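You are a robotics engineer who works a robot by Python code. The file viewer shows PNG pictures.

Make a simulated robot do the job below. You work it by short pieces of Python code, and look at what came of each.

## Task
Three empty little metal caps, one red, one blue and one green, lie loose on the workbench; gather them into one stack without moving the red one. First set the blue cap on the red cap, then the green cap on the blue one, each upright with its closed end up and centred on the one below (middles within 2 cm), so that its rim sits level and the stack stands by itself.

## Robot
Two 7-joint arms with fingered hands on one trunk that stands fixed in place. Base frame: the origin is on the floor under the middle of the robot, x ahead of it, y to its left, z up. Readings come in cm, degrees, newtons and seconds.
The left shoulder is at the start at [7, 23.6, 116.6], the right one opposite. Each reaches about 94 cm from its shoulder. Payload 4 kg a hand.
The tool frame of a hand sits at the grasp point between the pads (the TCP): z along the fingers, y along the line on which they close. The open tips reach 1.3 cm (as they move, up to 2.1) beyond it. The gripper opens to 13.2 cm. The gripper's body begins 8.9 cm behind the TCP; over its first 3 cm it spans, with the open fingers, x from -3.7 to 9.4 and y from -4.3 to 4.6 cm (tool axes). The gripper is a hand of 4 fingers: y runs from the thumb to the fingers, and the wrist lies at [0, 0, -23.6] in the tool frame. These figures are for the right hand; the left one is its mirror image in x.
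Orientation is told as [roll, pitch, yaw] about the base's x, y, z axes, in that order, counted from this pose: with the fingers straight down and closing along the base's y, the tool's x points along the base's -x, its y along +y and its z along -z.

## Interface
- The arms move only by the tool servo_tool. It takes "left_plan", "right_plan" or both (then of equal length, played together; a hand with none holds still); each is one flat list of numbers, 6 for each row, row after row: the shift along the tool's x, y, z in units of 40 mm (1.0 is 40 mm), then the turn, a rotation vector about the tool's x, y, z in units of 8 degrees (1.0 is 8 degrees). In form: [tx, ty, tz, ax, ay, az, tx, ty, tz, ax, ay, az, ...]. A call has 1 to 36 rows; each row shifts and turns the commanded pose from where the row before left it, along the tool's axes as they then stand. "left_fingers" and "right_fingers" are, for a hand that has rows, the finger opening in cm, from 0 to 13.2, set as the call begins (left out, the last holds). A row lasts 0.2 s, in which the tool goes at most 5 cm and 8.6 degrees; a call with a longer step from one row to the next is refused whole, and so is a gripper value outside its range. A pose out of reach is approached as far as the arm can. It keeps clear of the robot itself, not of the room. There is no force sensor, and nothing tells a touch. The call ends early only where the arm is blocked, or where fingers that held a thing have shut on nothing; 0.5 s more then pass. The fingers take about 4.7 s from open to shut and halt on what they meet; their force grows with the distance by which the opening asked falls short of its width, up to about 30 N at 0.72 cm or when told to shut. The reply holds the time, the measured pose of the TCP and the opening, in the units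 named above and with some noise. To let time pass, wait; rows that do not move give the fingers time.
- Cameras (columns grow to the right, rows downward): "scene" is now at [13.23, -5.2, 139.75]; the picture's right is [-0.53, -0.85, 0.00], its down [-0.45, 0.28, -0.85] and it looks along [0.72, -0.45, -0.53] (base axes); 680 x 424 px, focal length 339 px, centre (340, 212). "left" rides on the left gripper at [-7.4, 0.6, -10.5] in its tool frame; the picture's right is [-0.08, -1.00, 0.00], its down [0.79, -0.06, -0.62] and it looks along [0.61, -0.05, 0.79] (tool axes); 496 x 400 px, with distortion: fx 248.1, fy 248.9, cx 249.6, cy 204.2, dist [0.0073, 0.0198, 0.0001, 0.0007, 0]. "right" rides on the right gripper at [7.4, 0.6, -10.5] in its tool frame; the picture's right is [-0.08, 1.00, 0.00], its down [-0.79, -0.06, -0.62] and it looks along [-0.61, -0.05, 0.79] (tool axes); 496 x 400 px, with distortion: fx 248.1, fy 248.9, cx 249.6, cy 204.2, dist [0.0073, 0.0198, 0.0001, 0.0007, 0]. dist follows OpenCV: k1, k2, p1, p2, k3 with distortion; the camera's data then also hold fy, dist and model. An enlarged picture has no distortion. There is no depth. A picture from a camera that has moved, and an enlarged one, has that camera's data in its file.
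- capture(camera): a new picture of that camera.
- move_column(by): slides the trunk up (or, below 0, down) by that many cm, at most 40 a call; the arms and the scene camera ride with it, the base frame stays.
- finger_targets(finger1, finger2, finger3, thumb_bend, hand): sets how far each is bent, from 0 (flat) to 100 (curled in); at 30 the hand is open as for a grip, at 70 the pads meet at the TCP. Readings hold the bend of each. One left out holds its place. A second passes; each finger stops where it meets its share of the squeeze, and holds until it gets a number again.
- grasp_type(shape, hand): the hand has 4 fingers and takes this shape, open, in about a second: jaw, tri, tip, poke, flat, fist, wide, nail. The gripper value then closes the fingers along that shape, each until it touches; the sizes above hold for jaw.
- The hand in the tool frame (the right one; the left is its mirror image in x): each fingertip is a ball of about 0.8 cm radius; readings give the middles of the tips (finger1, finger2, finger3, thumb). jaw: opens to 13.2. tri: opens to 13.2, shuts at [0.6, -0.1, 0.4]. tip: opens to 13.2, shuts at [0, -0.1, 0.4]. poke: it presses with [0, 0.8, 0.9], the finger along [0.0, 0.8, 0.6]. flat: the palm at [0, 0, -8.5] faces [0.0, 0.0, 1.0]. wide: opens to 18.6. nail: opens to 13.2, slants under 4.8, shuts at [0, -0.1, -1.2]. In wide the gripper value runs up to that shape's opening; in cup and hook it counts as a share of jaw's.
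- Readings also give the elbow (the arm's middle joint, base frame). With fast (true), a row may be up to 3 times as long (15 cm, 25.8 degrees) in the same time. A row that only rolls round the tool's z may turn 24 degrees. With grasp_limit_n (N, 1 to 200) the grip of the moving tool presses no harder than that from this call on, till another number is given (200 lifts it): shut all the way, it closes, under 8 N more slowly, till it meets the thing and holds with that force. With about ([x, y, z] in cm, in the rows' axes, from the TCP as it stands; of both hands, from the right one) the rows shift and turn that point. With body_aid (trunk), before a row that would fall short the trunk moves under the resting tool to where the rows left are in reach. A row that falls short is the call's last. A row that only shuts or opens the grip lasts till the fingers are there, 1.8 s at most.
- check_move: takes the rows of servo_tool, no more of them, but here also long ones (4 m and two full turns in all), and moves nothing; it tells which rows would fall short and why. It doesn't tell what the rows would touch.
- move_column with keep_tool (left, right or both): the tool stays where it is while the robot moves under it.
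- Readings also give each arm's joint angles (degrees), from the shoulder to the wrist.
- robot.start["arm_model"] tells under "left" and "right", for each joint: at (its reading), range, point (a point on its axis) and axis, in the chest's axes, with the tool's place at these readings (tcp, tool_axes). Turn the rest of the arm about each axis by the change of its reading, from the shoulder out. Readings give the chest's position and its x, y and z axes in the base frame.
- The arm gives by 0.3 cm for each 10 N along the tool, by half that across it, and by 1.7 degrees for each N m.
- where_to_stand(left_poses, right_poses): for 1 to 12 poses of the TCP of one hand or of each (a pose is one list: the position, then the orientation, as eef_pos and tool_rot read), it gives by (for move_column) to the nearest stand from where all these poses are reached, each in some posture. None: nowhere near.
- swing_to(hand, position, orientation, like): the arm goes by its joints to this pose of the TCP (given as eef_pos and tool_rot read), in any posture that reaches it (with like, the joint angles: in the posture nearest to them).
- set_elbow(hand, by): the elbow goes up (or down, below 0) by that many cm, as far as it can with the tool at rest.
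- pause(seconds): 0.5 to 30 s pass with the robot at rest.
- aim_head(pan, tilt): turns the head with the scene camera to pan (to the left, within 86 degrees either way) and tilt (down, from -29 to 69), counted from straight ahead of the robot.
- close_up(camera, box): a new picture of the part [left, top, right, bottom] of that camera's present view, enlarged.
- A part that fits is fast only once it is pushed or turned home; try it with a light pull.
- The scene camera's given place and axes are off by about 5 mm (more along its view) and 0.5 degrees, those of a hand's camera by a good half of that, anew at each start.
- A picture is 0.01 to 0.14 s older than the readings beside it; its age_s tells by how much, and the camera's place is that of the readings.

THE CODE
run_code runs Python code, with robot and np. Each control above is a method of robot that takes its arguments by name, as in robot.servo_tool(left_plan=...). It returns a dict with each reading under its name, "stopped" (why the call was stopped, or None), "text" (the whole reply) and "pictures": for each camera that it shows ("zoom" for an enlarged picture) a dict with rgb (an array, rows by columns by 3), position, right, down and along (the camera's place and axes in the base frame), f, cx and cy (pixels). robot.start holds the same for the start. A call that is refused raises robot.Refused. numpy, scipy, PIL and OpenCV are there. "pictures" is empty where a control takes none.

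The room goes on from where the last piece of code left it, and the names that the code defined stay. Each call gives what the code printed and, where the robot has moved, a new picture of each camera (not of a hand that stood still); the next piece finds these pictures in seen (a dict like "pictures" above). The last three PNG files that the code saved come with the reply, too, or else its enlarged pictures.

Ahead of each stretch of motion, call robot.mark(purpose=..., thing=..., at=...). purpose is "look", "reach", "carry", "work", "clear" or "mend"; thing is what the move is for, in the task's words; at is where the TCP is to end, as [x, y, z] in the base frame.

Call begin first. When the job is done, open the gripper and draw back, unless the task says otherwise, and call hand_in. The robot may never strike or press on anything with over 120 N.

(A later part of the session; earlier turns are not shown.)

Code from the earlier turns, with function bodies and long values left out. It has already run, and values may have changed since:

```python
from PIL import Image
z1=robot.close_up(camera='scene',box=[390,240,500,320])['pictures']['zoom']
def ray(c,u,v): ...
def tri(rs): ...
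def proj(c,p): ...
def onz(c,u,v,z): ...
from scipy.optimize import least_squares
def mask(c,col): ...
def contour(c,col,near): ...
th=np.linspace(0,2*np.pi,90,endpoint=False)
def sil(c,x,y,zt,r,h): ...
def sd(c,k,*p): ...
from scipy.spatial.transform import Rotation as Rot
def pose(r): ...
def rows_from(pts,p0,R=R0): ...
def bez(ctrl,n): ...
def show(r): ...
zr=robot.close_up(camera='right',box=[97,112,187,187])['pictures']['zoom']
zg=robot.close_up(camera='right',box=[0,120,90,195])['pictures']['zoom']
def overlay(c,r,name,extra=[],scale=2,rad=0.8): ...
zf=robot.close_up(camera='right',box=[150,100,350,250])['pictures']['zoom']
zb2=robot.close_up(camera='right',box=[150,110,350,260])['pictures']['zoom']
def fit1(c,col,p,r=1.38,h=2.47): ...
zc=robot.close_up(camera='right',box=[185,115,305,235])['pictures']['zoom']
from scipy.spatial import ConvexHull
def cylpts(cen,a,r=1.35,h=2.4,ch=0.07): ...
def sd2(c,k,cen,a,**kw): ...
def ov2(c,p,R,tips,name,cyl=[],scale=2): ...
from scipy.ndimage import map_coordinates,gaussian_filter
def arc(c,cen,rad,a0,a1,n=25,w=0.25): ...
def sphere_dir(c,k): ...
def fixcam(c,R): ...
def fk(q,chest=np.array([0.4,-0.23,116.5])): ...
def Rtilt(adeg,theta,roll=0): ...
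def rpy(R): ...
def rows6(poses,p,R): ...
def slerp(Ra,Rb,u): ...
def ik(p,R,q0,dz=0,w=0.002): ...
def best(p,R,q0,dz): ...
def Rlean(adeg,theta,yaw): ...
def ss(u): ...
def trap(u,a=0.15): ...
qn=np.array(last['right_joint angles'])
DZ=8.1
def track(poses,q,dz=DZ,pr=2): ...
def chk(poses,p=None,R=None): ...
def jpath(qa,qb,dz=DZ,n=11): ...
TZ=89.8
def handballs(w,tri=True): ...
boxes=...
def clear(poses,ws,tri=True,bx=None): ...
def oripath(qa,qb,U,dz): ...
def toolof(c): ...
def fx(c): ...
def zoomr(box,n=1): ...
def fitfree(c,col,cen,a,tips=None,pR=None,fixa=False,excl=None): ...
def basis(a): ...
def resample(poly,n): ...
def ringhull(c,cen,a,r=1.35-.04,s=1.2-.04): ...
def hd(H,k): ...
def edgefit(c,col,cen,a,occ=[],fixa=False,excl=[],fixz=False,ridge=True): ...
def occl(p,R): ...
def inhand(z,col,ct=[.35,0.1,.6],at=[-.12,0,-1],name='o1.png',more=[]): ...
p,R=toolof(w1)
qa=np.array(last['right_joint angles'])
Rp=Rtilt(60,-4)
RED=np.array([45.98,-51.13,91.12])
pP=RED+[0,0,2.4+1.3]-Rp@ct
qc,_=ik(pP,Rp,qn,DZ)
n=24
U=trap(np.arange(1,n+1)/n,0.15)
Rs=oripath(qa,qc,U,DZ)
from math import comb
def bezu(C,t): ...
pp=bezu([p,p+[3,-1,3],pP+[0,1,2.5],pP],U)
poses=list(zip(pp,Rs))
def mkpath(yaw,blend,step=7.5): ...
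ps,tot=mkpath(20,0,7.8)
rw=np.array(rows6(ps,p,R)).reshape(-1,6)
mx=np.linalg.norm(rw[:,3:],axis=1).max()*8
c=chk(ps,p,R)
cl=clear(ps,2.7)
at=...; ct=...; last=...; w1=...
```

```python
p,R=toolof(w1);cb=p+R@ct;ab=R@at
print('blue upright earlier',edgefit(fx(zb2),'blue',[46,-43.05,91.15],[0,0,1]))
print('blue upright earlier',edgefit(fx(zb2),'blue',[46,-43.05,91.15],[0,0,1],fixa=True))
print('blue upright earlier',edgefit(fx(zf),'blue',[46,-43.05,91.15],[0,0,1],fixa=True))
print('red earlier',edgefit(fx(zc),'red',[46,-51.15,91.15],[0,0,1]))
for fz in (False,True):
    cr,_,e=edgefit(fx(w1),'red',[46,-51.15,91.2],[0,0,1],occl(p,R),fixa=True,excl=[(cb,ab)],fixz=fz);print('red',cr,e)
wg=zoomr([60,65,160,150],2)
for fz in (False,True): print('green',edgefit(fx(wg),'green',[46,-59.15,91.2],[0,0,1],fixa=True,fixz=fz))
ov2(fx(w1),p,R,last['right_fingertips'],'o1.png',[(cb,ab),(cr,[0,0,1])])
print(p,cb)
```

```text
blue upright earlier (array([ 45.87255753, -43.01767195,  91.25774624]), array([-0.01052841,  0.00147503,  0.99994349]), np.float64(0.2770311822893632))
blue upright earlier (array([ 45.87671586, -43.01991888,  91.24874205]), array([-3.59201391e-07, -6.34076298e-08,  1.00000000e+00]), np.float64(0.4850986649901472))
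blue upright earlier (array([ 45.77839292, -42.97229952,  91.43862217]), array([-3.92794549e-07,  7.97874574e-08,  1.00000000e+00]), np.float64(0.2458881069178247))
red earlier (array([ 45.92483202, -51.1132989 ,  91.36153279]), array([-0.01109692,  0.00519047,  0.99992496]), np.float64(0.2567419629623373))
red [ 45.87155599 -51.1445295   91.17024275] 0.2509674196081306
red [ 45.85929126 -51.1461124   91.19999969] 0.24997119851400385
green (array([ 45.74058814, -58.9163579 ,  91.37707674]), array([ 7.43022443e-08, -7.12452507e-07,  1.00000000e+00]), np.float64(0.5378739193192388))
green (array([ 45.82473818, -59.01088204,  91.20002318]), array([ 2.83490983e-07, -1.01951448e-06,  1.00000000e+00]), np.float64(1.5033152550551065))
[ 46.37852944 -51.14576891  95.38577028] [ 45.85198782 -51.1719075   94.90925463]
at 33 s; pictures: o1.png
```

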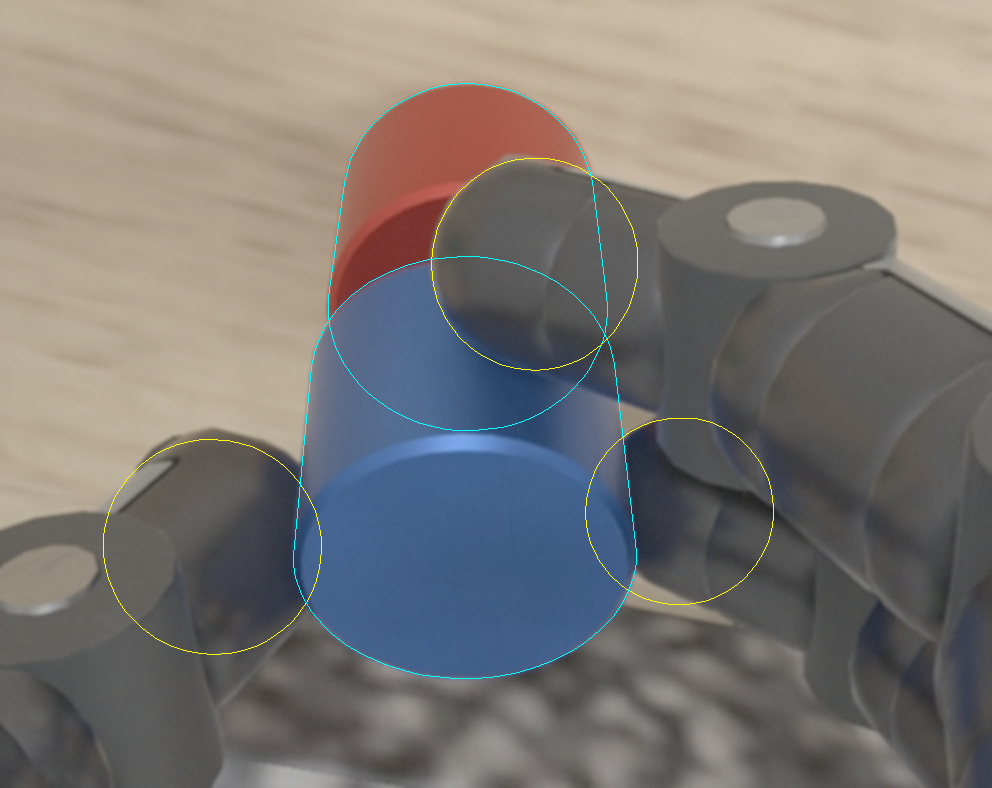

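```python
ax=np.cross(ab,[-0.008,0,1]);Rt=Rot.from_rotvec(ax).as_matrix()@R
goal=np.array([45.87,-51.14,93.68])
poses=[]
for u,v in ((.2,.4),(.5,.85),(.78,1),(.93,1),(1,1)):
    RR=slerp(R,Rt,v);poses.append((cb+u*(goal-cb)-RR@ct,RR))
print(chk(poses,p,R),clear(poses,4.5))
robot.mark(purpose='carry',thing='blue cap',at=list(poses[-1][0]))
last=robot.servo_tool(right_plan=rows6(poses,p,R));show(last)
w1=zoomr([170,100,330,230],2);ct,at=inhand(w1,'blue',ct,at)
p,R=toolof(w1);cb=p+R@ct;ab=R@at
cr,_,e=edgefit(fx(w1),'red',[45.87,-51.15,91.22],[0,0,1],occl(p,R),fixa=True,excl=[(cb,ab)],fixz=True);print('red',cr,e)
ov2(fx(w1),p,R,[],'o1.png',[])
```

```text
every row is in reach {'table': (2.63, 5, [2.3, 3.0, 0.5]), 'granite': (2.41, 5, [0.0, -3.2, 0.4]), 'gauge': (4.55, 1, [0.0, 0.0, -13.0]), 'scale': (8.3, 5, [0.0, -4.0, -2.0]), 'red': (1.01, 5, [2.3, 3.0, 0.5]), 'green': (2.98, 5, [0.0, -3.2, 0.4])}
stopped None
time 34.6
right_eef_pos [46.51, -51.02, 94.27]
right_tool_rot [0.1, -10.2, 19.9]
right_gripper_width 1.61
right_bend [70.0, 63.0, 10.0, 63.0]
right_fingertips [[2.25, 0.85, 0.62], [-0.04, 1.95, 0.48], [-2.23, 9.33, -0.39], [-0.04, -2.09, 0.4]]
right_joint angles [126.0, 7.5, 126.9, 106.9, 48.0, 15.6, 49.7]
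right_elbow [35.99, -30.46, 143.01]
chest position [0.51, -0.09, 124.46]
blue base [ 46.04 -51.13  93.62] [-0.016  0.008  1.   ] err 0.48 tool [0.52 0.15 0.41] [-0.164  0.011 -0.986]
red [ 45.87147692 -51.16519521  91.21999858] 0.23912920286544193
at 35 s; pictures: scene, right, o1.png
```

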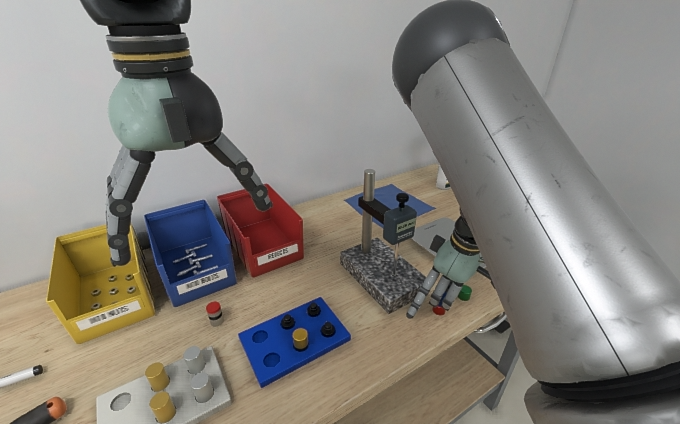

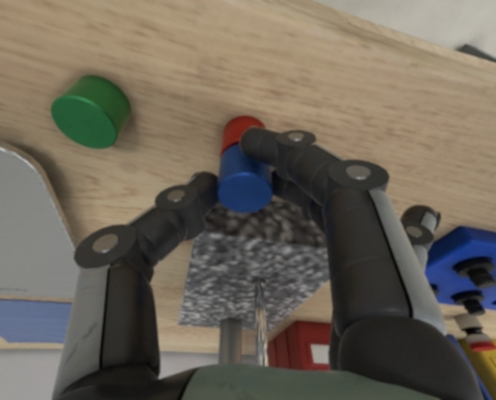

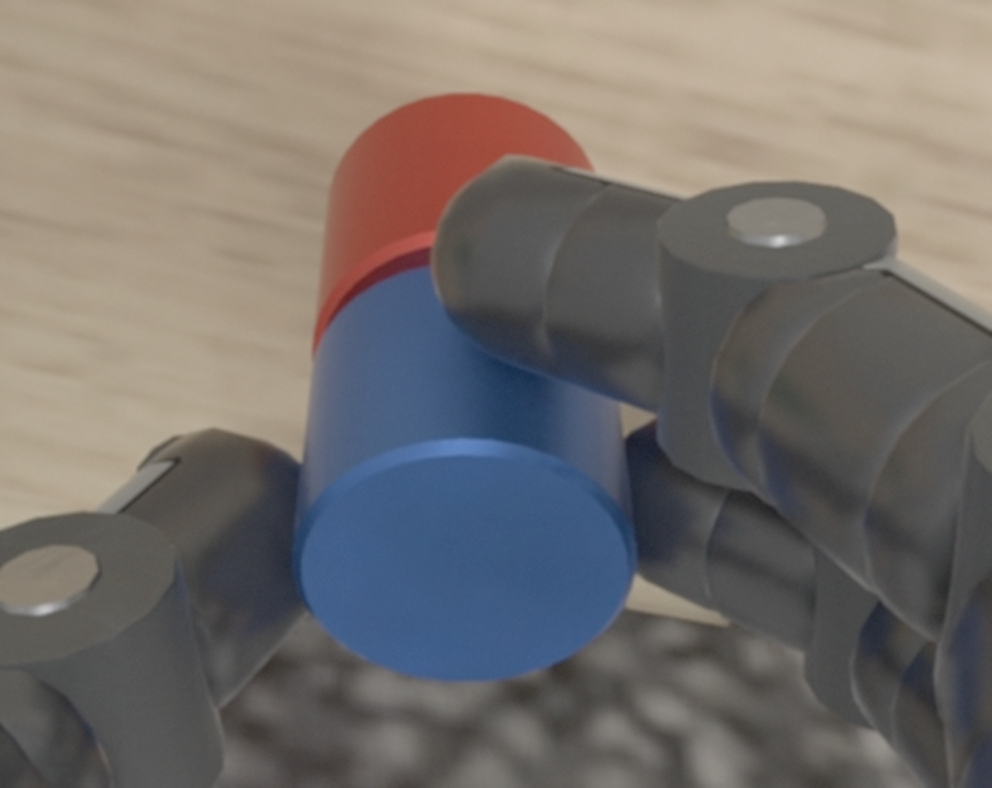

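```python
tgt=p+[-0.12,-0.02,0.02]
robot.mark(purpose='carry',thing='blue cap',at=list(tgt))
last=robot.servo_tool(right_plan=rows6([(tgt,R)],p,R))
w1=zoomr([170,100,330,230],2);ct,at=inhand(w1,'blue',ct,at)
p,R=toolof(w1);cb=p+R@ct;ab=R@at
cr,_,e=edgefit(fx(w1),'red',[45.87,-51.15,cb[2]-2.4],[0,0,1],occl(p,R),fixa=True,excl=[(cb,ab)],fixz=True);print('red',cr,e)
if np.linalg.norm((cb-cr)[:2])<0.2:
    robot.mark(purpose='clear',thing='blue cap',at=list(tgt))
    last=robot.finger_targets(hand='right',finger1=57,finger2=55,thumb_bend=57);show(last)
    w1=zoomr([170,100,330,230],2);ct,at=inhand(w1,'blue',ct,at,name='o2.png')
    p,R=toolof(w1);cb=p+R@ct;ab=R@at
    cr,_,e=edgefit(fx(w1),'red',[45.87,-51.15,cb[2]-2.4],[0,0,1],occl(p,R),fixa=True,excl=[(cb,ab)],fixz=True);print('red',cr,e)
```

```text
blue base [ 45.64 -51.04  93.6 ] [-0.021  0.006  1.   ] err 0.45 tool [0.52 0.15 0.4 ] [-0.159  0.012 -0.987]
red [ 45.55631756 -51.0765128   91.19946899] 0.04369280292324729
stopped None
time 36.3
right_eef_pos [46.34, -50.96, 94.19]
right_tool_rot [0.1, -10.1, 19.8]
right_gripper_width 2.81
right_bend [68.0, 61.0, 10.0, 60.0]
right_fingertips [[2.32, 0.99, 0.58], [0.05, 2.37, 0.5], [-2.23, 9.33, -0.39], [-0.01, -2.55, 0.4]]
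right_joint angles [126.0, 7.5, 126.7, 107.3, 48.1, 15.5, 49.4]
right_elbow [35.59, -30.45, 142.92]
chest position [0.51, -0.11, 124.45]
blue base [ 45.65 -51.05  93.58] [-0.001 -0.004  1.   ] err 0.48 tool [0.49 0.14 0.37] [-0.175 -0.004 -0.985]
red [ 45.61239623 -51.06851643  91.18231534] 0.01627066853095016
at 36 s; pictures: scene, right, o1.png, o2.png
```

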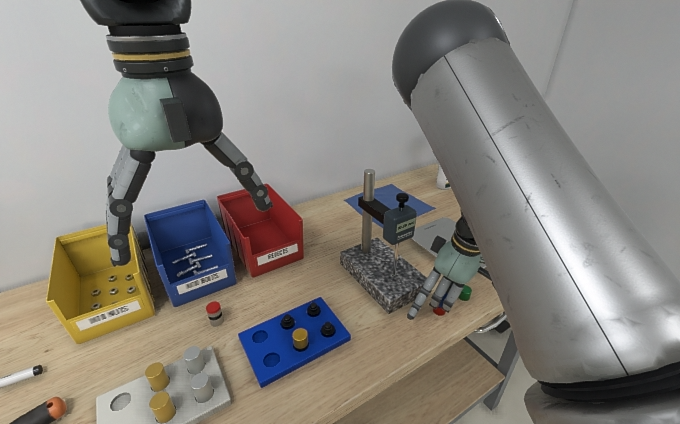

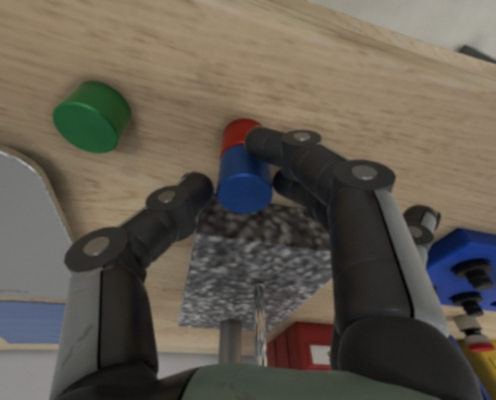

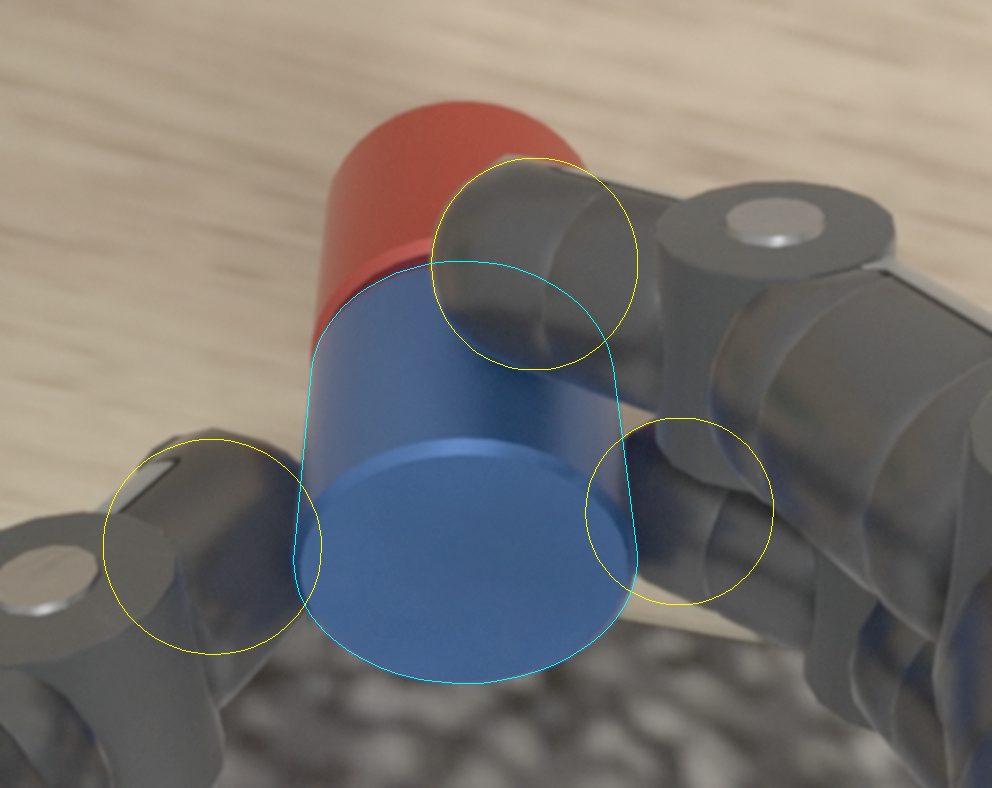

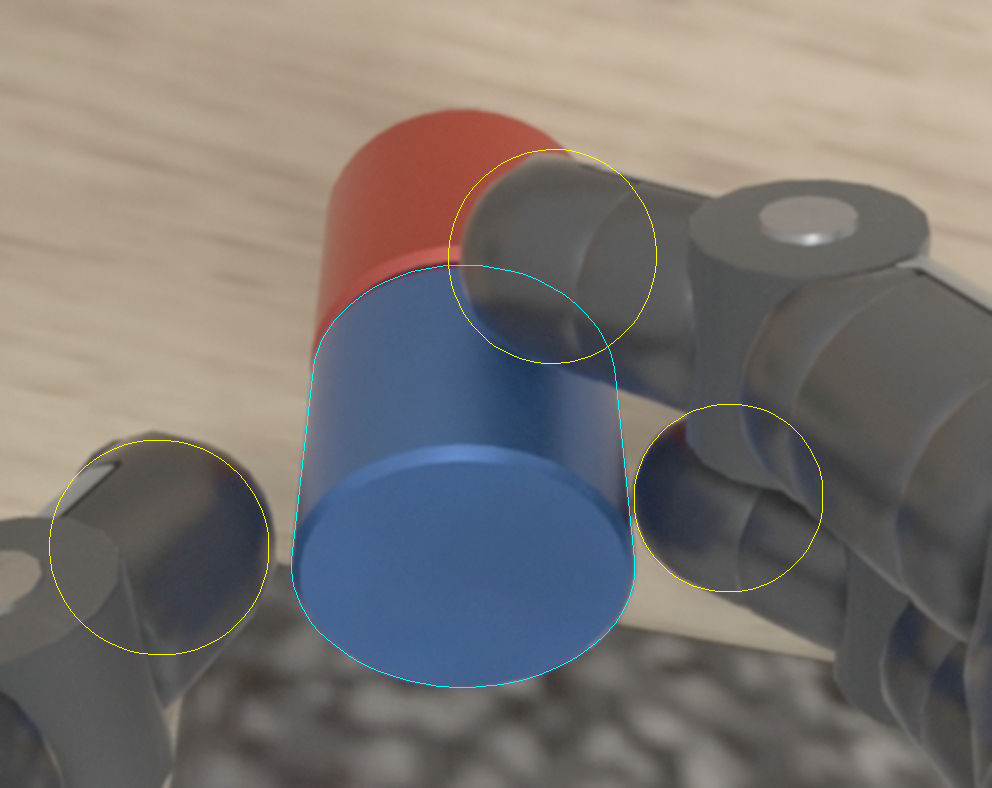

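```python
w1=zoomr([170,100,330,230],4);p,R=toolof(w1);print(p,rpy(R))
ov2(fx(w1),p,R,last['right_fingertips'],'o1.png',[])
wg=zoomr([40,70,145,160],4)
print('green',edgefit(fx(wg),'green',[45.8,-59.05,91.2],[0,0,1],fixa=True))
GREEN=np.array([45.87,-59.12,91.2])
bx=dict(boxes);bx['red']=([44.5,-52.5,TZ],[47.2,-49.8,94.9]);del bx['green']
for yaw in (30,45,60,75):
    Rq=Rtilt(yaw,0);pq=GREEN-Rq@np.array([.5,0,.65]);print(yaw,clear([(pq,Rq)],5.0,bx=bx))
```

```text
[ 46.09420127 -51.04026542  94.03748437] [-0.03554739875298286, -10.204655088564135, 19.886379494232376]
green (array([ 45.66926422, -58.84286858,  91.17951856]), array([-3.54832144e-07, -8.61617445e-07,  1.00000000e+00]), np.float64(0.6624360318700511))
30 {'table': (0.65, 1, [2.3, 3.3, 0.5]), 'granite': (5.71, 1, [-2.3, 7.4, -4.4]), 'gauge': (6.57, 1, [0.0, 0.0, -13.0]), 'scale': (0.65, 1, [0.0, -3.7, -0.2]), 'red': (-0.49, 1, [-2.3, 8.4, -3.4])}
45 {'table': (0.65, 1, [2.3, 3.3, 0.5]), 'granite': (6.65, 1, [0.0, 3.3, 0.5]), 'gauge': (6.56, 1, [0.0, 0.0, -13.0]), 'scale': (0.94, 1, [0.0, -3.7, -0.2]), 'red': (1.31, 1, [-2.3, 7.4, -4.4])}
60 {'table': (0.65, 1, [2.3, 3.3, 0.5]), 'granite': (6.23, 1, [0.0, -3.5, 0.4]), 'gauge': (6.58, 1, [0.0, 0.0, -13.0]), 'scale': (1.73, 1, [0.0, -3.7, -0.2]), 'red': (2.8, 1, [-2.3, 6.4, -5.4])}
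75 {'table': (0.65, 1, [2.3, 3.3, 0.5]), 'granite': (5.13, 1, [0.0, -4.3, -2.0]), 'gauge': (6.44, 1, [-3.7, -4.3, -12.0]), 'scale': (2.65, 1, [0.0, -3.7, -0.2]), 'red': (4.26, 1, [-2.3, 6.4, -5.4])}
at 36 s; pictures: o1.png
```

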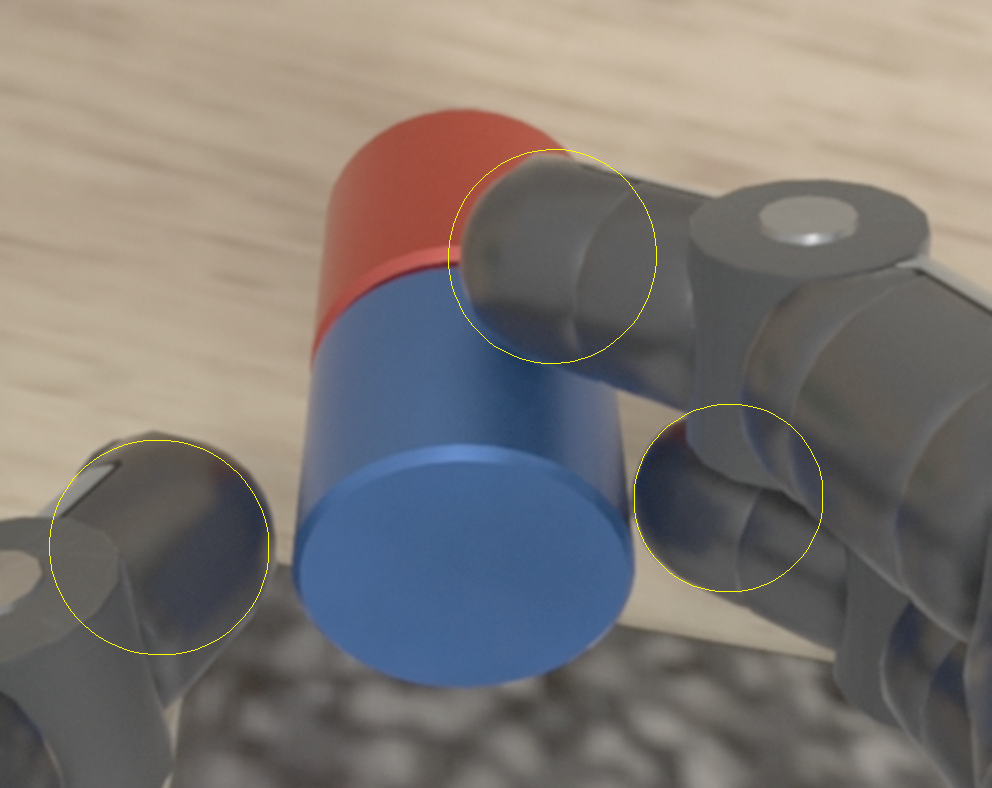

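```python
GREEN=np.array([45.8,-59.05,91.2])
Rq=Rtilt(55,0);pq=GREEN-Rq@np.array([.5,0,.6]);preq=pq+[0,0,3.0]
n=13;U=trap(np.arange(1,n+1)/n,0.25)
pp=bezu([p,p+[0,0,4.5],p+[0,-2,4.5],preq+[0,0,5],preq],U)
ps=[(pp[i],slerp(R,Rq,ss((u-0.2)/0.7))) for i,u in enumerate(U)]
rw=np.array(rows6(ps,p,R)).reshape(-1,6);mx=np.linalg.norm(rw[:,3:],axis=1).max()*8
c=chk(ps+[(pq,Rq)],p,R);print(mx,c,clear(ps[3:],5.0,bx=bx));print(pp.round(1))
robot.mark(purpose='clear',thing='blue cap',at=list(p+[0,0,3.5]))
last=robot.servo_tool(right_plan=[0.]*6,right_fingers=5.0);show(last)
if mx<8.6 and c.startswith('every') and last['right_fingertips'][0][1]>2.6 and last['right_gripper_width']>4.2:
    robot.mark(purpose='reach',thing='green cap',at=list(pq))
    last=robot.servo_tool(right_plan=rows6(ps,p,R));show(last)
    w1=zoomr([170,100,330,230],4);ct,at=inhand(w1,'green',[.5,0,3.6],[0,0,-1])
```

```text
7.806106971607006 every row is in reach {'table': (3.6, 10, [2.3, 3.3, 0.5]), 'granite': (3.9, 1, [0.0, -3.5, 0.4]), 'gauge': (5.5, 4, [0.0, 0.0, -13.0]), 'scale': (2.91, 10, [0.0, -3.5, 0.4]), 'red': (1.14, 1, [0.0, 3.3, 0.5])}
[[ 46.1 -51.   94.3]
 [ 46.1 -51.1  95.1]
 [ 46.1 -51.3  96.1]
 [ 46.1 -51.8  97.1]
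 [ 46.1 -52.6  97.8]
 [ 46.1 -53.6  98.2]
 [ 46.1 -54.8  98.4]
 [ 46.1 -56.   98.3]
 [ 46.1 -57.1  97.8]
 [ 46.1 -58.1  97. ]
 [ 46.1 -58.5  95.9]
 [ 46.1 -58.6  95.1]
 [ 46.1 -58.6  94.8]]
stopped None
time 37.2
right_eef_pos [46.35, -50.96, 94.2]
right_tool_rot [0.1, -10.1, 19.8]
right_gripper_width 4.89
right_bend [55.0, 55.0, 2.0, 55.0]
right_fingertips [[2.32, 3.2, 0.52], [-0.03, 3.36, 0.65], [-2.24, 10.01, -1.11], [0.0, -3.43, 0.46]]
right_joint angles [126.0, 7.5, 126.7, 107.3, 48.1, 15.5, 49.4]
right_elbow [35.53, -30.55, 142.99]
chest position [0.51, -0.11, 124.45]
stopped None
time 40.1
right_eef_pos [46.52, -58.57, 94.76]
right_tool_rot [0.1, 0.1, 54.8]
right_gripper_width 4.91
right_bend [55.0, 55.0, 2.0, 55.0]
right_fingertips [[2.32, 3.2, 0.52], [-0.03, 3.36, 0.65], [-2.24, 10.01, -1.11], [0.01, -3.52, 0.39]]
right_joint angles [118.0, 11.6, 120.2, 89.7, 53.8, 27.5, 22.4]
right_elbow [37.27, -33.28, 139.17]
chest position [0.42, -0.26, 124.47]
green base [ 45.95 -59.11  91.32] [-0.011 -0.016  1.   ] err 0.25 tool [0.68 0.12 3.53] [ 0.021  0.003 -1.   ]
at 40 s; pictures: scene, right, o1.png
```

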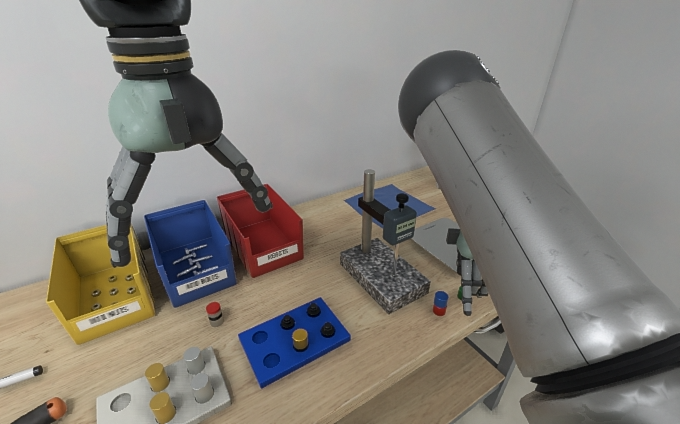

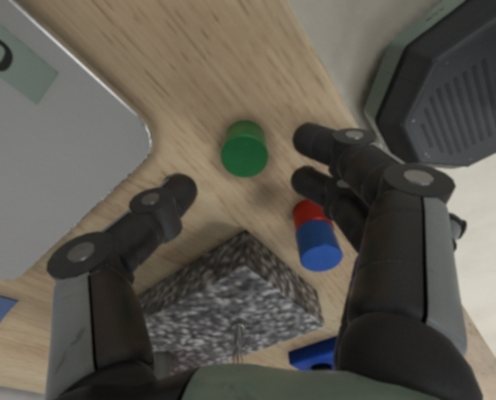

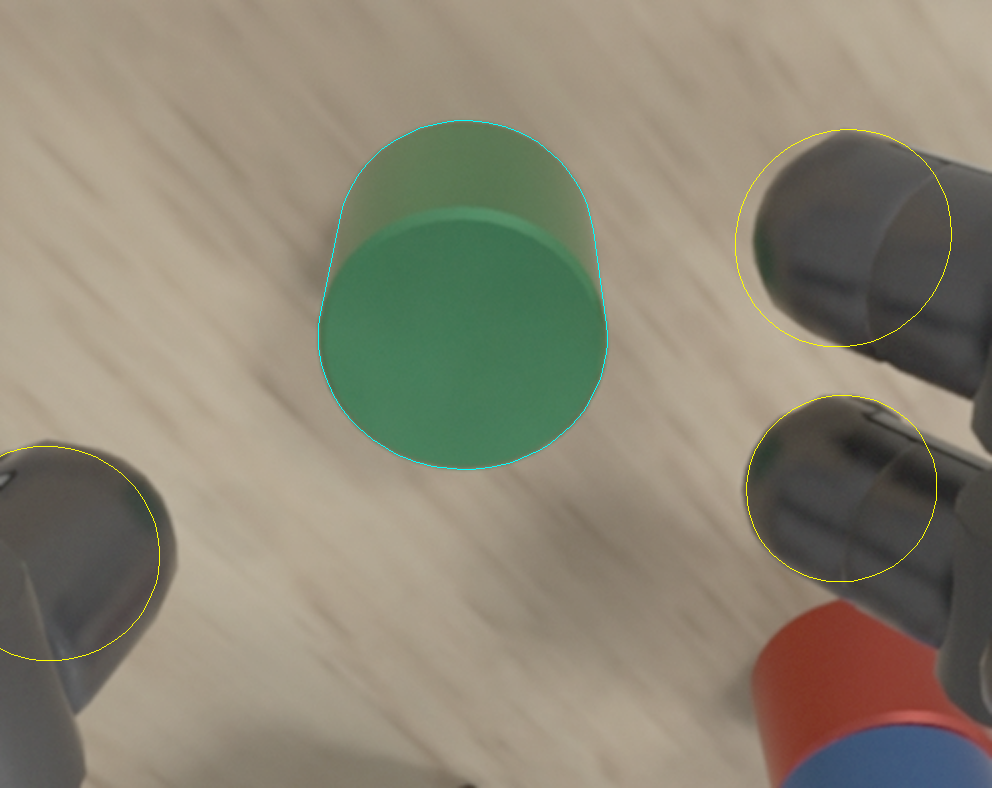

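```python
p,R=toolof(w1);tgt=p+R@(ct-np.array([.52,.06,.55]))
robot.mark(purpose='reach',thing='green cap',at=list(tgt))
last=robot.servo_tool(right_plan=rows6([(q,R) for q in bez([p,tgt],4)],p,R))
w1=zoomr([170,100,330,230],1);ct,at=inhand(w1,'green',[.5,0,.55],[0,0,-1])
if 0.3<ct[0]<0.8 and abs(ct[1])<0.4 and 0.3<ct[2]<0.9:
    last=robot.servo_tool(right_plan=[0.]*6*11,right_fingers=0,grasp_limit_n=3);show(last)
    w1=zoomr([170,100,330,230],3);ct,at=inhand(w1,'green',ct,at)
```

```text
green base [ 45.77 -59.11  91.23] [-0.012 -0.016  1.   ] err 0.3 tool [0.36 0.09 0.61] [ 0.019  0.001 -1.   ]
stopped None
time 45.3
right_eef_pos [46.14, -58.89, 91.85]
right_tool_rot [0.1, 0.0, 54.8]
right_gripper_width 1.71
right_bend [71.0, 63.0, 7.0, 62.0]
right_fingertips [[2.31, 0.55, 0.54], [0.02, 1.9, 0.51], [-2.29, 9.7, -0.7], [0.01, -2.23, 0.42]]
right_joint angles [114.7, 12.8, 121.9, 88.8, 52.6, 24.6, 22.2]
right_elbow [38.13, -33.64, 136.81]
chest position [0.42, -0.26, 124.47]
green base [ 45.8  -59.25  91.39] [-0.008 -0.004  1.   ] err 0.4 tool [0.46 0.   0.46] [ 0.007  0.004 -1.   ]
at 45 s; pictures: scene, right, o1.png
```

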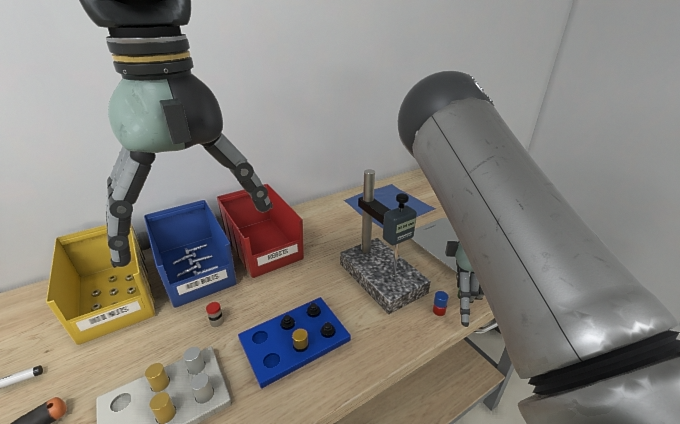

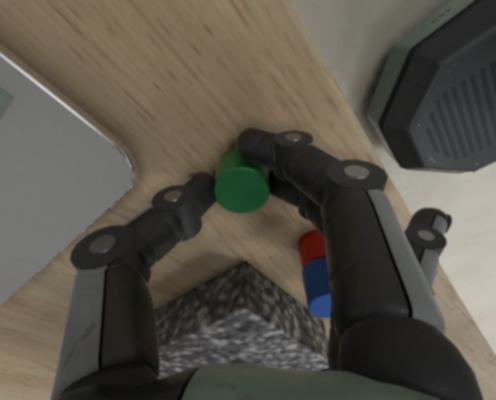

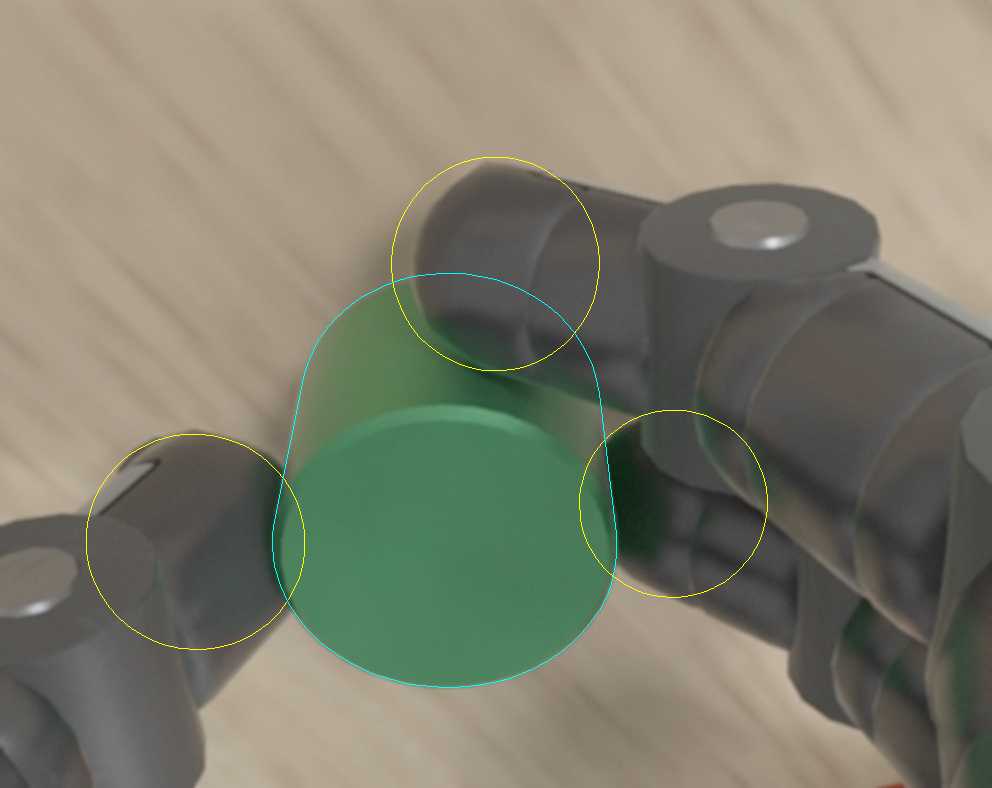

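```python
p,R=toolof(w1);zgrip=p[2]
hov=np.array([45.8,-51.1,0])-R@ct;hov[2]=zgrip+4.85+1.3
pp=bez([p,p+[0,0,8],p+[0,0,8],hov+[0,0,2],hov],15)
ps=[(q,R) for q in pp];c=chk(ps,p,R);cl=clear(ps,2.7,bx=bx);print(c,cl);print(pp.round(1))
if c.startswith('every') and cl['red'][0]>1.0:
    robot.mark(purpose='carry',thing='green cap',at=list(hov-[0,0,1.3]))
    last=robot.servo_tool(right_plan=rows6(ps,p,R));show(last)
    w1=zoomr([170,100,330,230],3);ct,at=inhand(w1,'green',ct,at)
    p,R=toolof(w1);cg=p+R@ct;ag=R@at
    cbl,_,e=edgefit(fx(w1),'blue',[45.8,-51.1,93.7],[0,0,1],occl(p,R),fixa=True,excl=[(cg,ag)]);print('blue',cbl,e)
    ov2(fx(w1),p,R,[],'o1.png',[(cg,ag),(cbl,[0,0,1]),(cbl-[0,0,2.4],[0,0,1])])
    w2=robot.close_up(camera='scene',box=[405,270,475,320])['pictures']['zoom'];Image.fromarray(w2['rgb']).save('o2.png')
```

```text
every row is in reach {'table': (0.81, 1, [2.3, 2.2, 0.5]), 'granite': (3.85, 15, [0.0, -2.4, 0.4]), 'gauge': (2.8, 15, [-3.7, -4.3, -8.9]), 'scale': (2.13, 1, [0.0, -2.6, -0.2]), 'red': (1.72, 15, [0.0, 2.2, 0.5])}
[[ 46.1 -58.9  92. ]
 [ 46.1 -58.9  92.5]
 [ 46.1 -58.9  93.3]
 [ 46.1 -58.9  94.3]
 [ 46.1 -58.8  95.5]
 [ 46.1 -58.6  96.9]
 [ 46.1 -58.   98.3]
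 [ 46.1 -56.7  99.1]
 [ 46.1 -55.3  99.4]
 [ 46.1 -53.9  99.4]
 [ 46.1 -52.6  99.2]
 [ 46.1 -51.7  98.9]
 [ 46.1 -51.   98.6]
 [ 46.1 -50.7  98.2]
 [ 46.1 -50.7  98. ]]
stopped None
time 48.6
right_eef_pos [46.1, -50.51, 98.11]
right_tool_rot [0.1, 0.1, 54.8]
right_gripper_width 1.71
right_bend [71.0, 63.0, 7.0, 62.0]
right_fingertips [[2.27, 0.59, 0.39], [0.02, 1.9, 0.51], [-2.29, 9.7, -0.7], [0.01, -2.23, 0.42]]
right_joint angles [123.1, -1.5, 120.2, 103.3, 54.4, 25.8, 24.1]
right_elbow [37.1, -25.46, 142.21]
chest position [0.42, -0.22, 124.51]
green base [ 45.84 -50.86  97.76] [-0.019  0.021  1.   ] err 0.62 tool [ 0.45 -0.01  0.46] [-0.006  0.028 -1.   ]
blue [ 45.94348327 -51.04864295  93.68126912] 0.24988152946572484
at 49 s; pictures: scene, right, o1.png, o2.png
```

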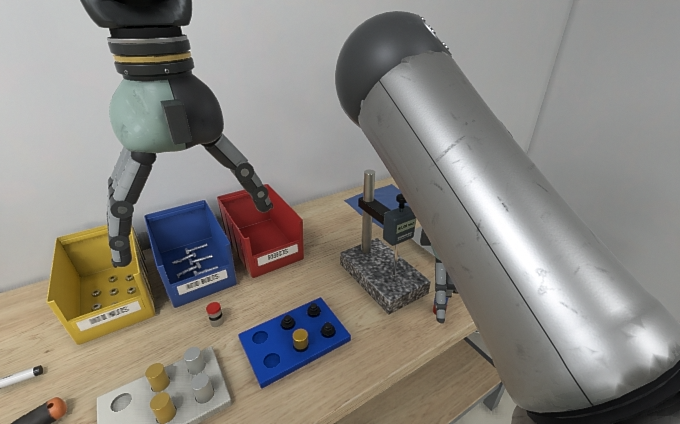

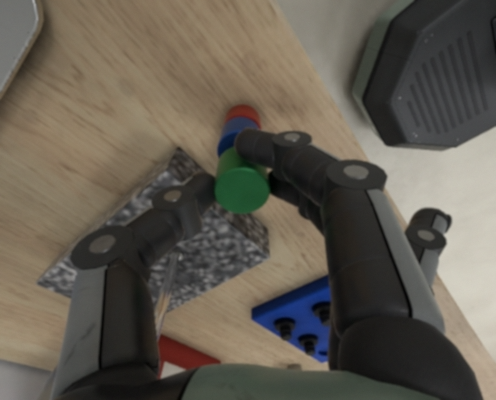

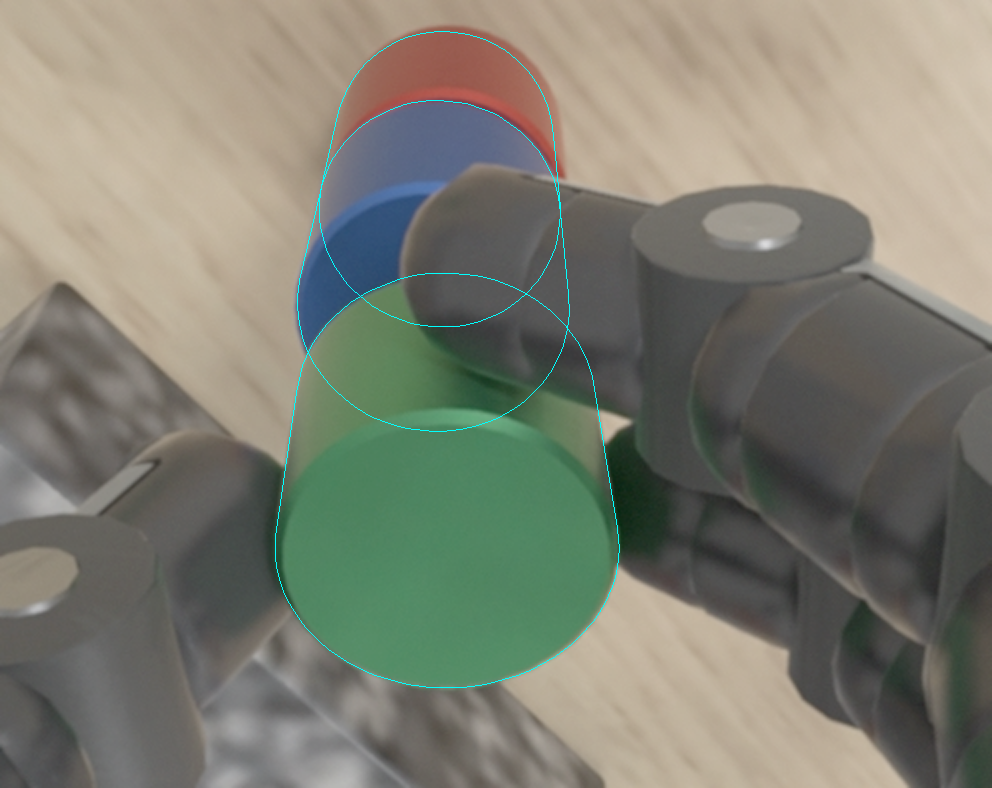

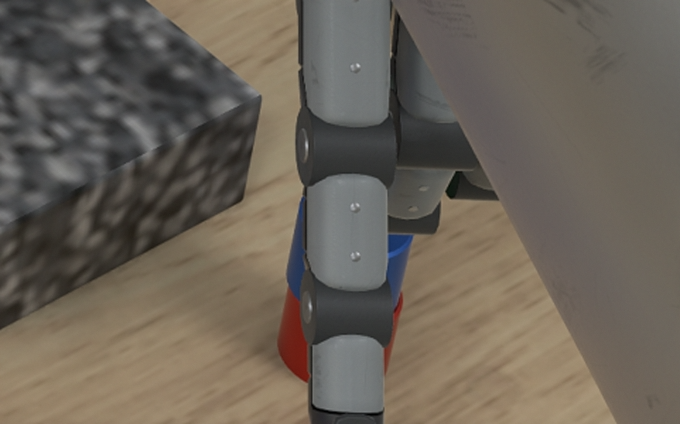

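```python
tgt=p+[0.02,-0.23,-1.46]
ps=[(p+np.array([v,v,u])*(tgt-p),R) for u,v in ((.2,.5),(.5,1),(.78,1),(.93,1),(1,1))]
robot.mark(purpose='carry',thing='green cap',at=list(tgt))
last=robot.servo_tool(right_plan=rows6(ps,p,R));show(last)
w0=w1
w1=zoomr([170,100,330,230],3);ct,at=inhand(w1,'green',ct,at)
p,R=toolof(w1);cg=p+R@ct;ag=R@at
for fz in (False,True):
    cbl,_,e=edgefit(fx(w1),'blue',cg-[0,0,2.4],[0,0,1],occl(p,R),fixa=True,excl=[(cg,ag)],fixz=fz);print('blue',cbl,e)
ov2(fx(w1),p,R,[],'o1.png',[])
w2=robot.close_up(camera='scene',box=[405,270,475,320])['pictures']['zoom'];Image.fromarray(w2['rgb']).save('o2.png')
```

```text
stopped None
time 49.9
right_eef_pos [46.24, -50.75, 96.62]
right_tool_rot [0.1, 0.1, 54.8]
right_gripper_width 1.71
right_bend [71.0, 63.0, 7.0, 62.0]
right_fingertips [[2.27, 0.59, 0.39], [0.02, 1.9, 0.51], [-2.29, 9.7, -0.7], [0.01, -2.23, 0.42]]
right_joint angles [121.4, -0.7, 120.9, 102.6, 53.9, 24.3, 24.1]
right_elbow [37.38, -25.86, 141.06]
chest position [0.42, -0.21, 124.51]
green base [ 45.86 -51.06  96.24] [-0.018  0.019  1.   ] err 0.56 tool [ 0.44 -0.01  0.48] [-0.006  0.027 -1.   ]
blue [ 45.92111867 -50.99041672  93.67008166] 0.12565736730040555
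blue [ 45.86184736 -51.03504162  93.84408051] 0.011437856027583848
at 50 s; pictures: scene, right, o1.png, o2.png
```

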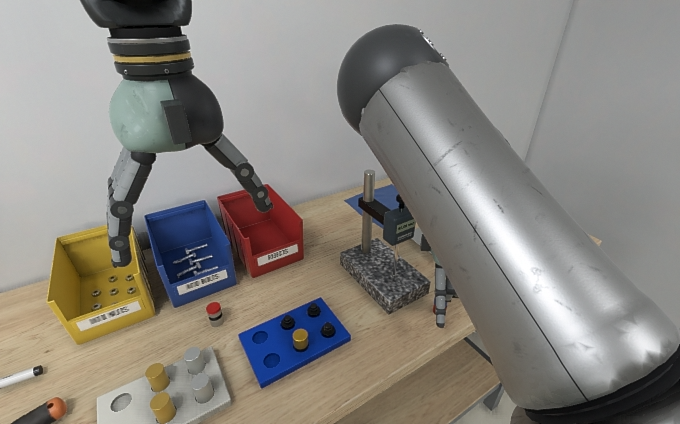

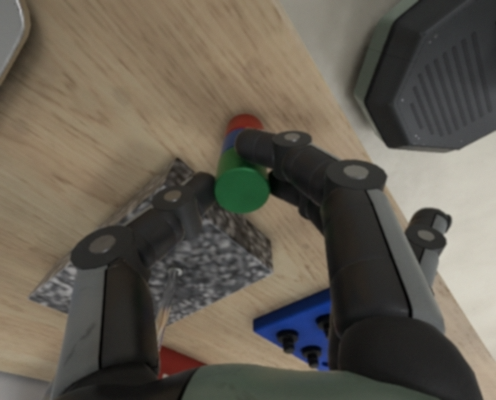

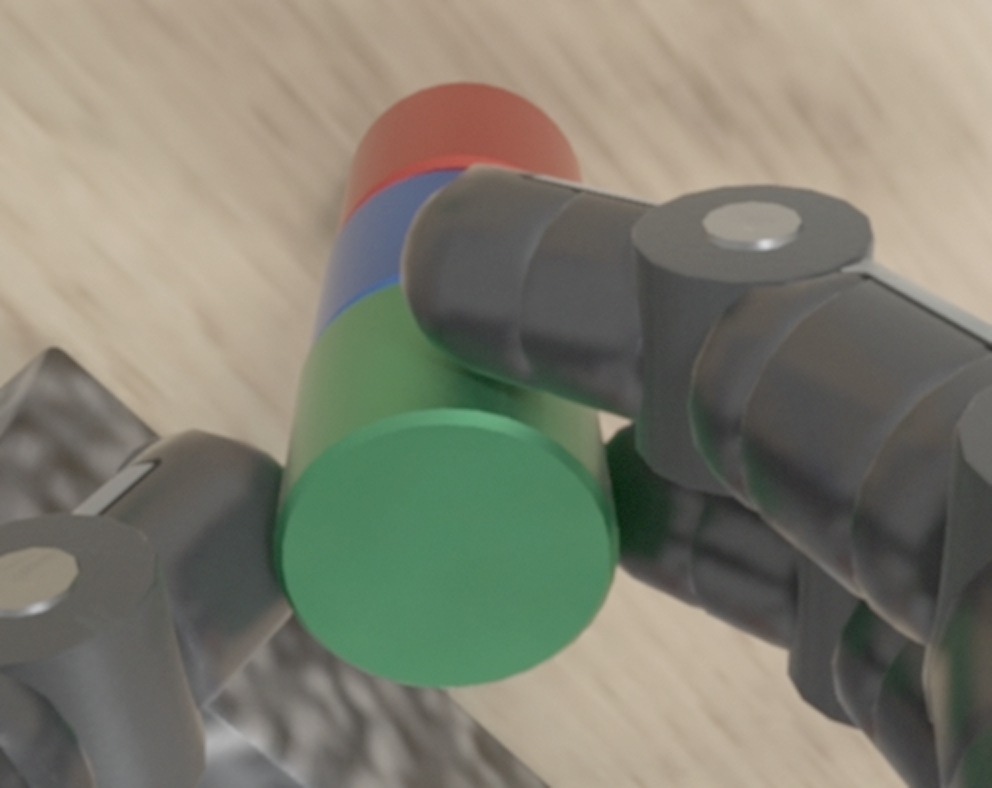

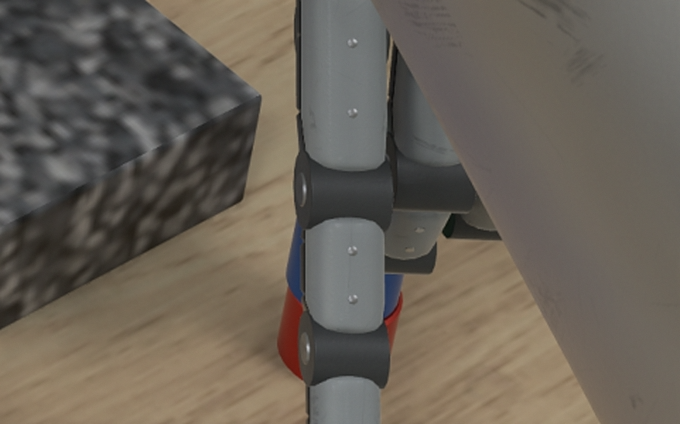

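```python
tgt=p+[0,0.02,-0.1]
last=robot.servo_tool(right_plan=rows6([(tgt,R)],p,R))
robot.mark(purpose='clear',thing='green cap',at=list(tgt))
last=robot.finger_targets(hand='right',finger1=55,finger2=55,thumb_bend=55);show(last)
last=robot.servo_tool(right_plan=[0.]*6,right_fingers=5.5);show(last)
w1=zoomr([170,100,330,230],3);ct,at=inhand(w1,'green',ct,at)
p,R=toolof(w1)
end=np.array([36.,-55,112])
ps=[(q,R) for q in bez([p,p+[0,0,7],p+[-3,-1,9],end],12)]
bx['red']=([44.4,-52.5,TZ],[47.2,-49.7,97.3])
print(chk(ps,p,R),clear(ps[2:],np.minimum(13.2,5.5+.56*np.arange(3,13)),bx=bx))
```

```text
stopped None
time 51.6
right_eef_pos [46.09, -50.67, 96.56]
right_tool_rot [0.1, 0.0, 54.8]
right_gripper_width 2.9
right_bend [70.0, 61.0, 7.0, 59.0]
right_fingertips [[2.24, 0.84, 0.43], [0.02, 2.19, 0.59], [-2.29, 9.7, -0.7], [0.0, -2.86, 0.4]]
right_joint angles [121.3, -0.7, 120.9, 102.6, 53.8, 24.2, 24.1]
right_elbow [37.38, -25.86, 141.06]
chest position [0.42, -0.21, 124.51]
stopped None
time 52.5
right_eef_pos [46.04, -50.67, 96.54]
right_tool_rot [0.1, 0.1, 54.8]
right_gripper_width 5.37
right_bend [53.0, 54.0, 2.0, 54.0]
right_fingertips [[2.34, 3.48, 0.5], [-0.08, 3.51, 0.53], [-2.31, 10.17, -1.26], [-0.01, -3.56, 0.41]]
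right_joint angles [121.3, -0.7, 120.9, 102.7, 53.8, 24.2, 24.0]
right_elbow [37.38, -25.86, 141.06]
chest position [0.42, -0.21, 124.51]
green base [ 46.02 -51.23  96.17] [-0.014 -0.021  1.   ] err 0.5 tool [ 0.4  -0.07  0.44] [ 0.024 -0.    -1.   ]
every row is in reach {'table': (8.3, 1, [2.3, 4.4, 0.5]), 'granite': (4.55, 1, [0.0, -4.6, 0.4]), 'gauge': (2.87, 1, [-3.7, -4.3, -8.9]), 'scale': (11.29, 1, [0.0, -4.6, 0.4]), 'red': (2.04, 1, [0.0, 4.4, 0.5])}
at 53 s; pictures: scene, right, o1.png
```

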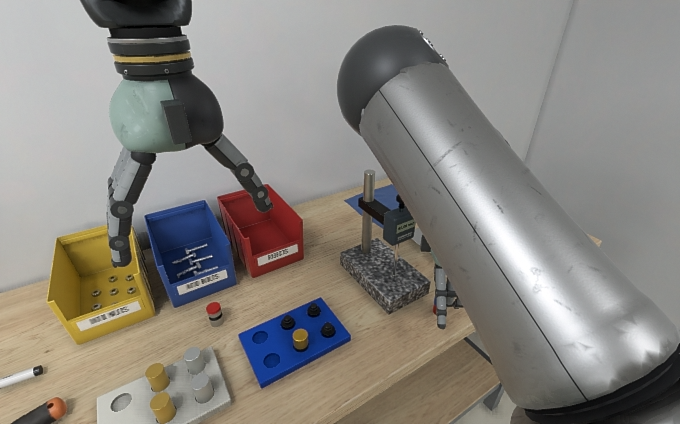

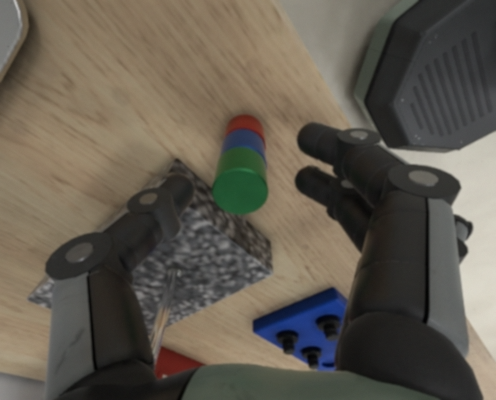

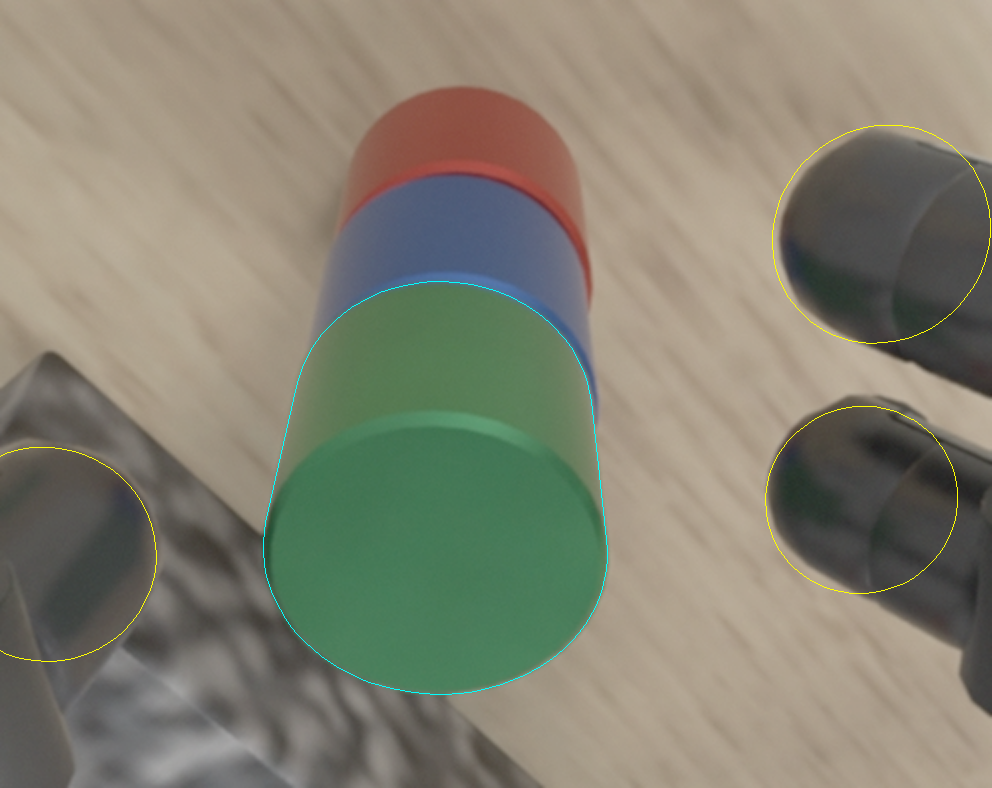

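```python
robot.mark(purpose='clear',thing='stack of caps',at=list(end))
last=robot.servo_tool(right_plan=rows6(ps,p,R),right_fingers=12.0);show(last)
f1=robot.close_up(camera='scene',box=[405,272,475,322])['pictures']['zoom']
f3=robot.close_up(camera='left',box=[446,70,496,115])['pictures']['zoom']
hc=robot.capture(camera='right')['pictures']['right'];u,v=proj(fx(hc),np.array([45.9,-51.1,93.7]))[0]
f2=zoomr([int(u-45),int(v-38),int(u+45),int(v+38)],2)
print('red now (scene)',edgefit(f1,'red',[45.8,-51.47,90.93],[0,0,1],fixa=True,fixz=True,ridge=False,excl=[([45.85,-51.47,93.35],[0,0,1])])[0])
print('red start (scene)',edgefit(z1,'red',[45.8,-51.47,90.93],[0,0,1],fixa=True,fixz=True,ridge=False)[0])
for z,nm in ((f1,'f1'),(f2,'f2'),(f3,'f3')): Image.fromarray(z['rgb']).save(nm+'.png')
```

```text
stopped None
time 55.2
right_eef_pos [35.97, -55.09, 112.18]
right_tool_rot [0.0, 0.0, 54.8]
right_gripper_width 11.99
right_bend [34.0, 33.0, 1.0, 34.0]
right_fingertips [[2.34, 6.84, 0.48], [-0.03, 6.94, 0.53], [-2.31, 10.17, -1.26], [0.07, -6.94, 0.38]]
right_joint angles [137.6, -1.7, 101.3, 110.2, 61.6, 40.7, 10.9]
right_elbow [30.8, -25.69, 149.81]
chest position [0.39, -0.19, 124.66]
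red now (scene) [ 45.55443561 -51.40274829  90.93000095]
red start (scene) [ 45.70716663 -51.42103945  90.930003  ]
at 55 s; pictures: scene, right, f1.png, f2.png, f3.png
```

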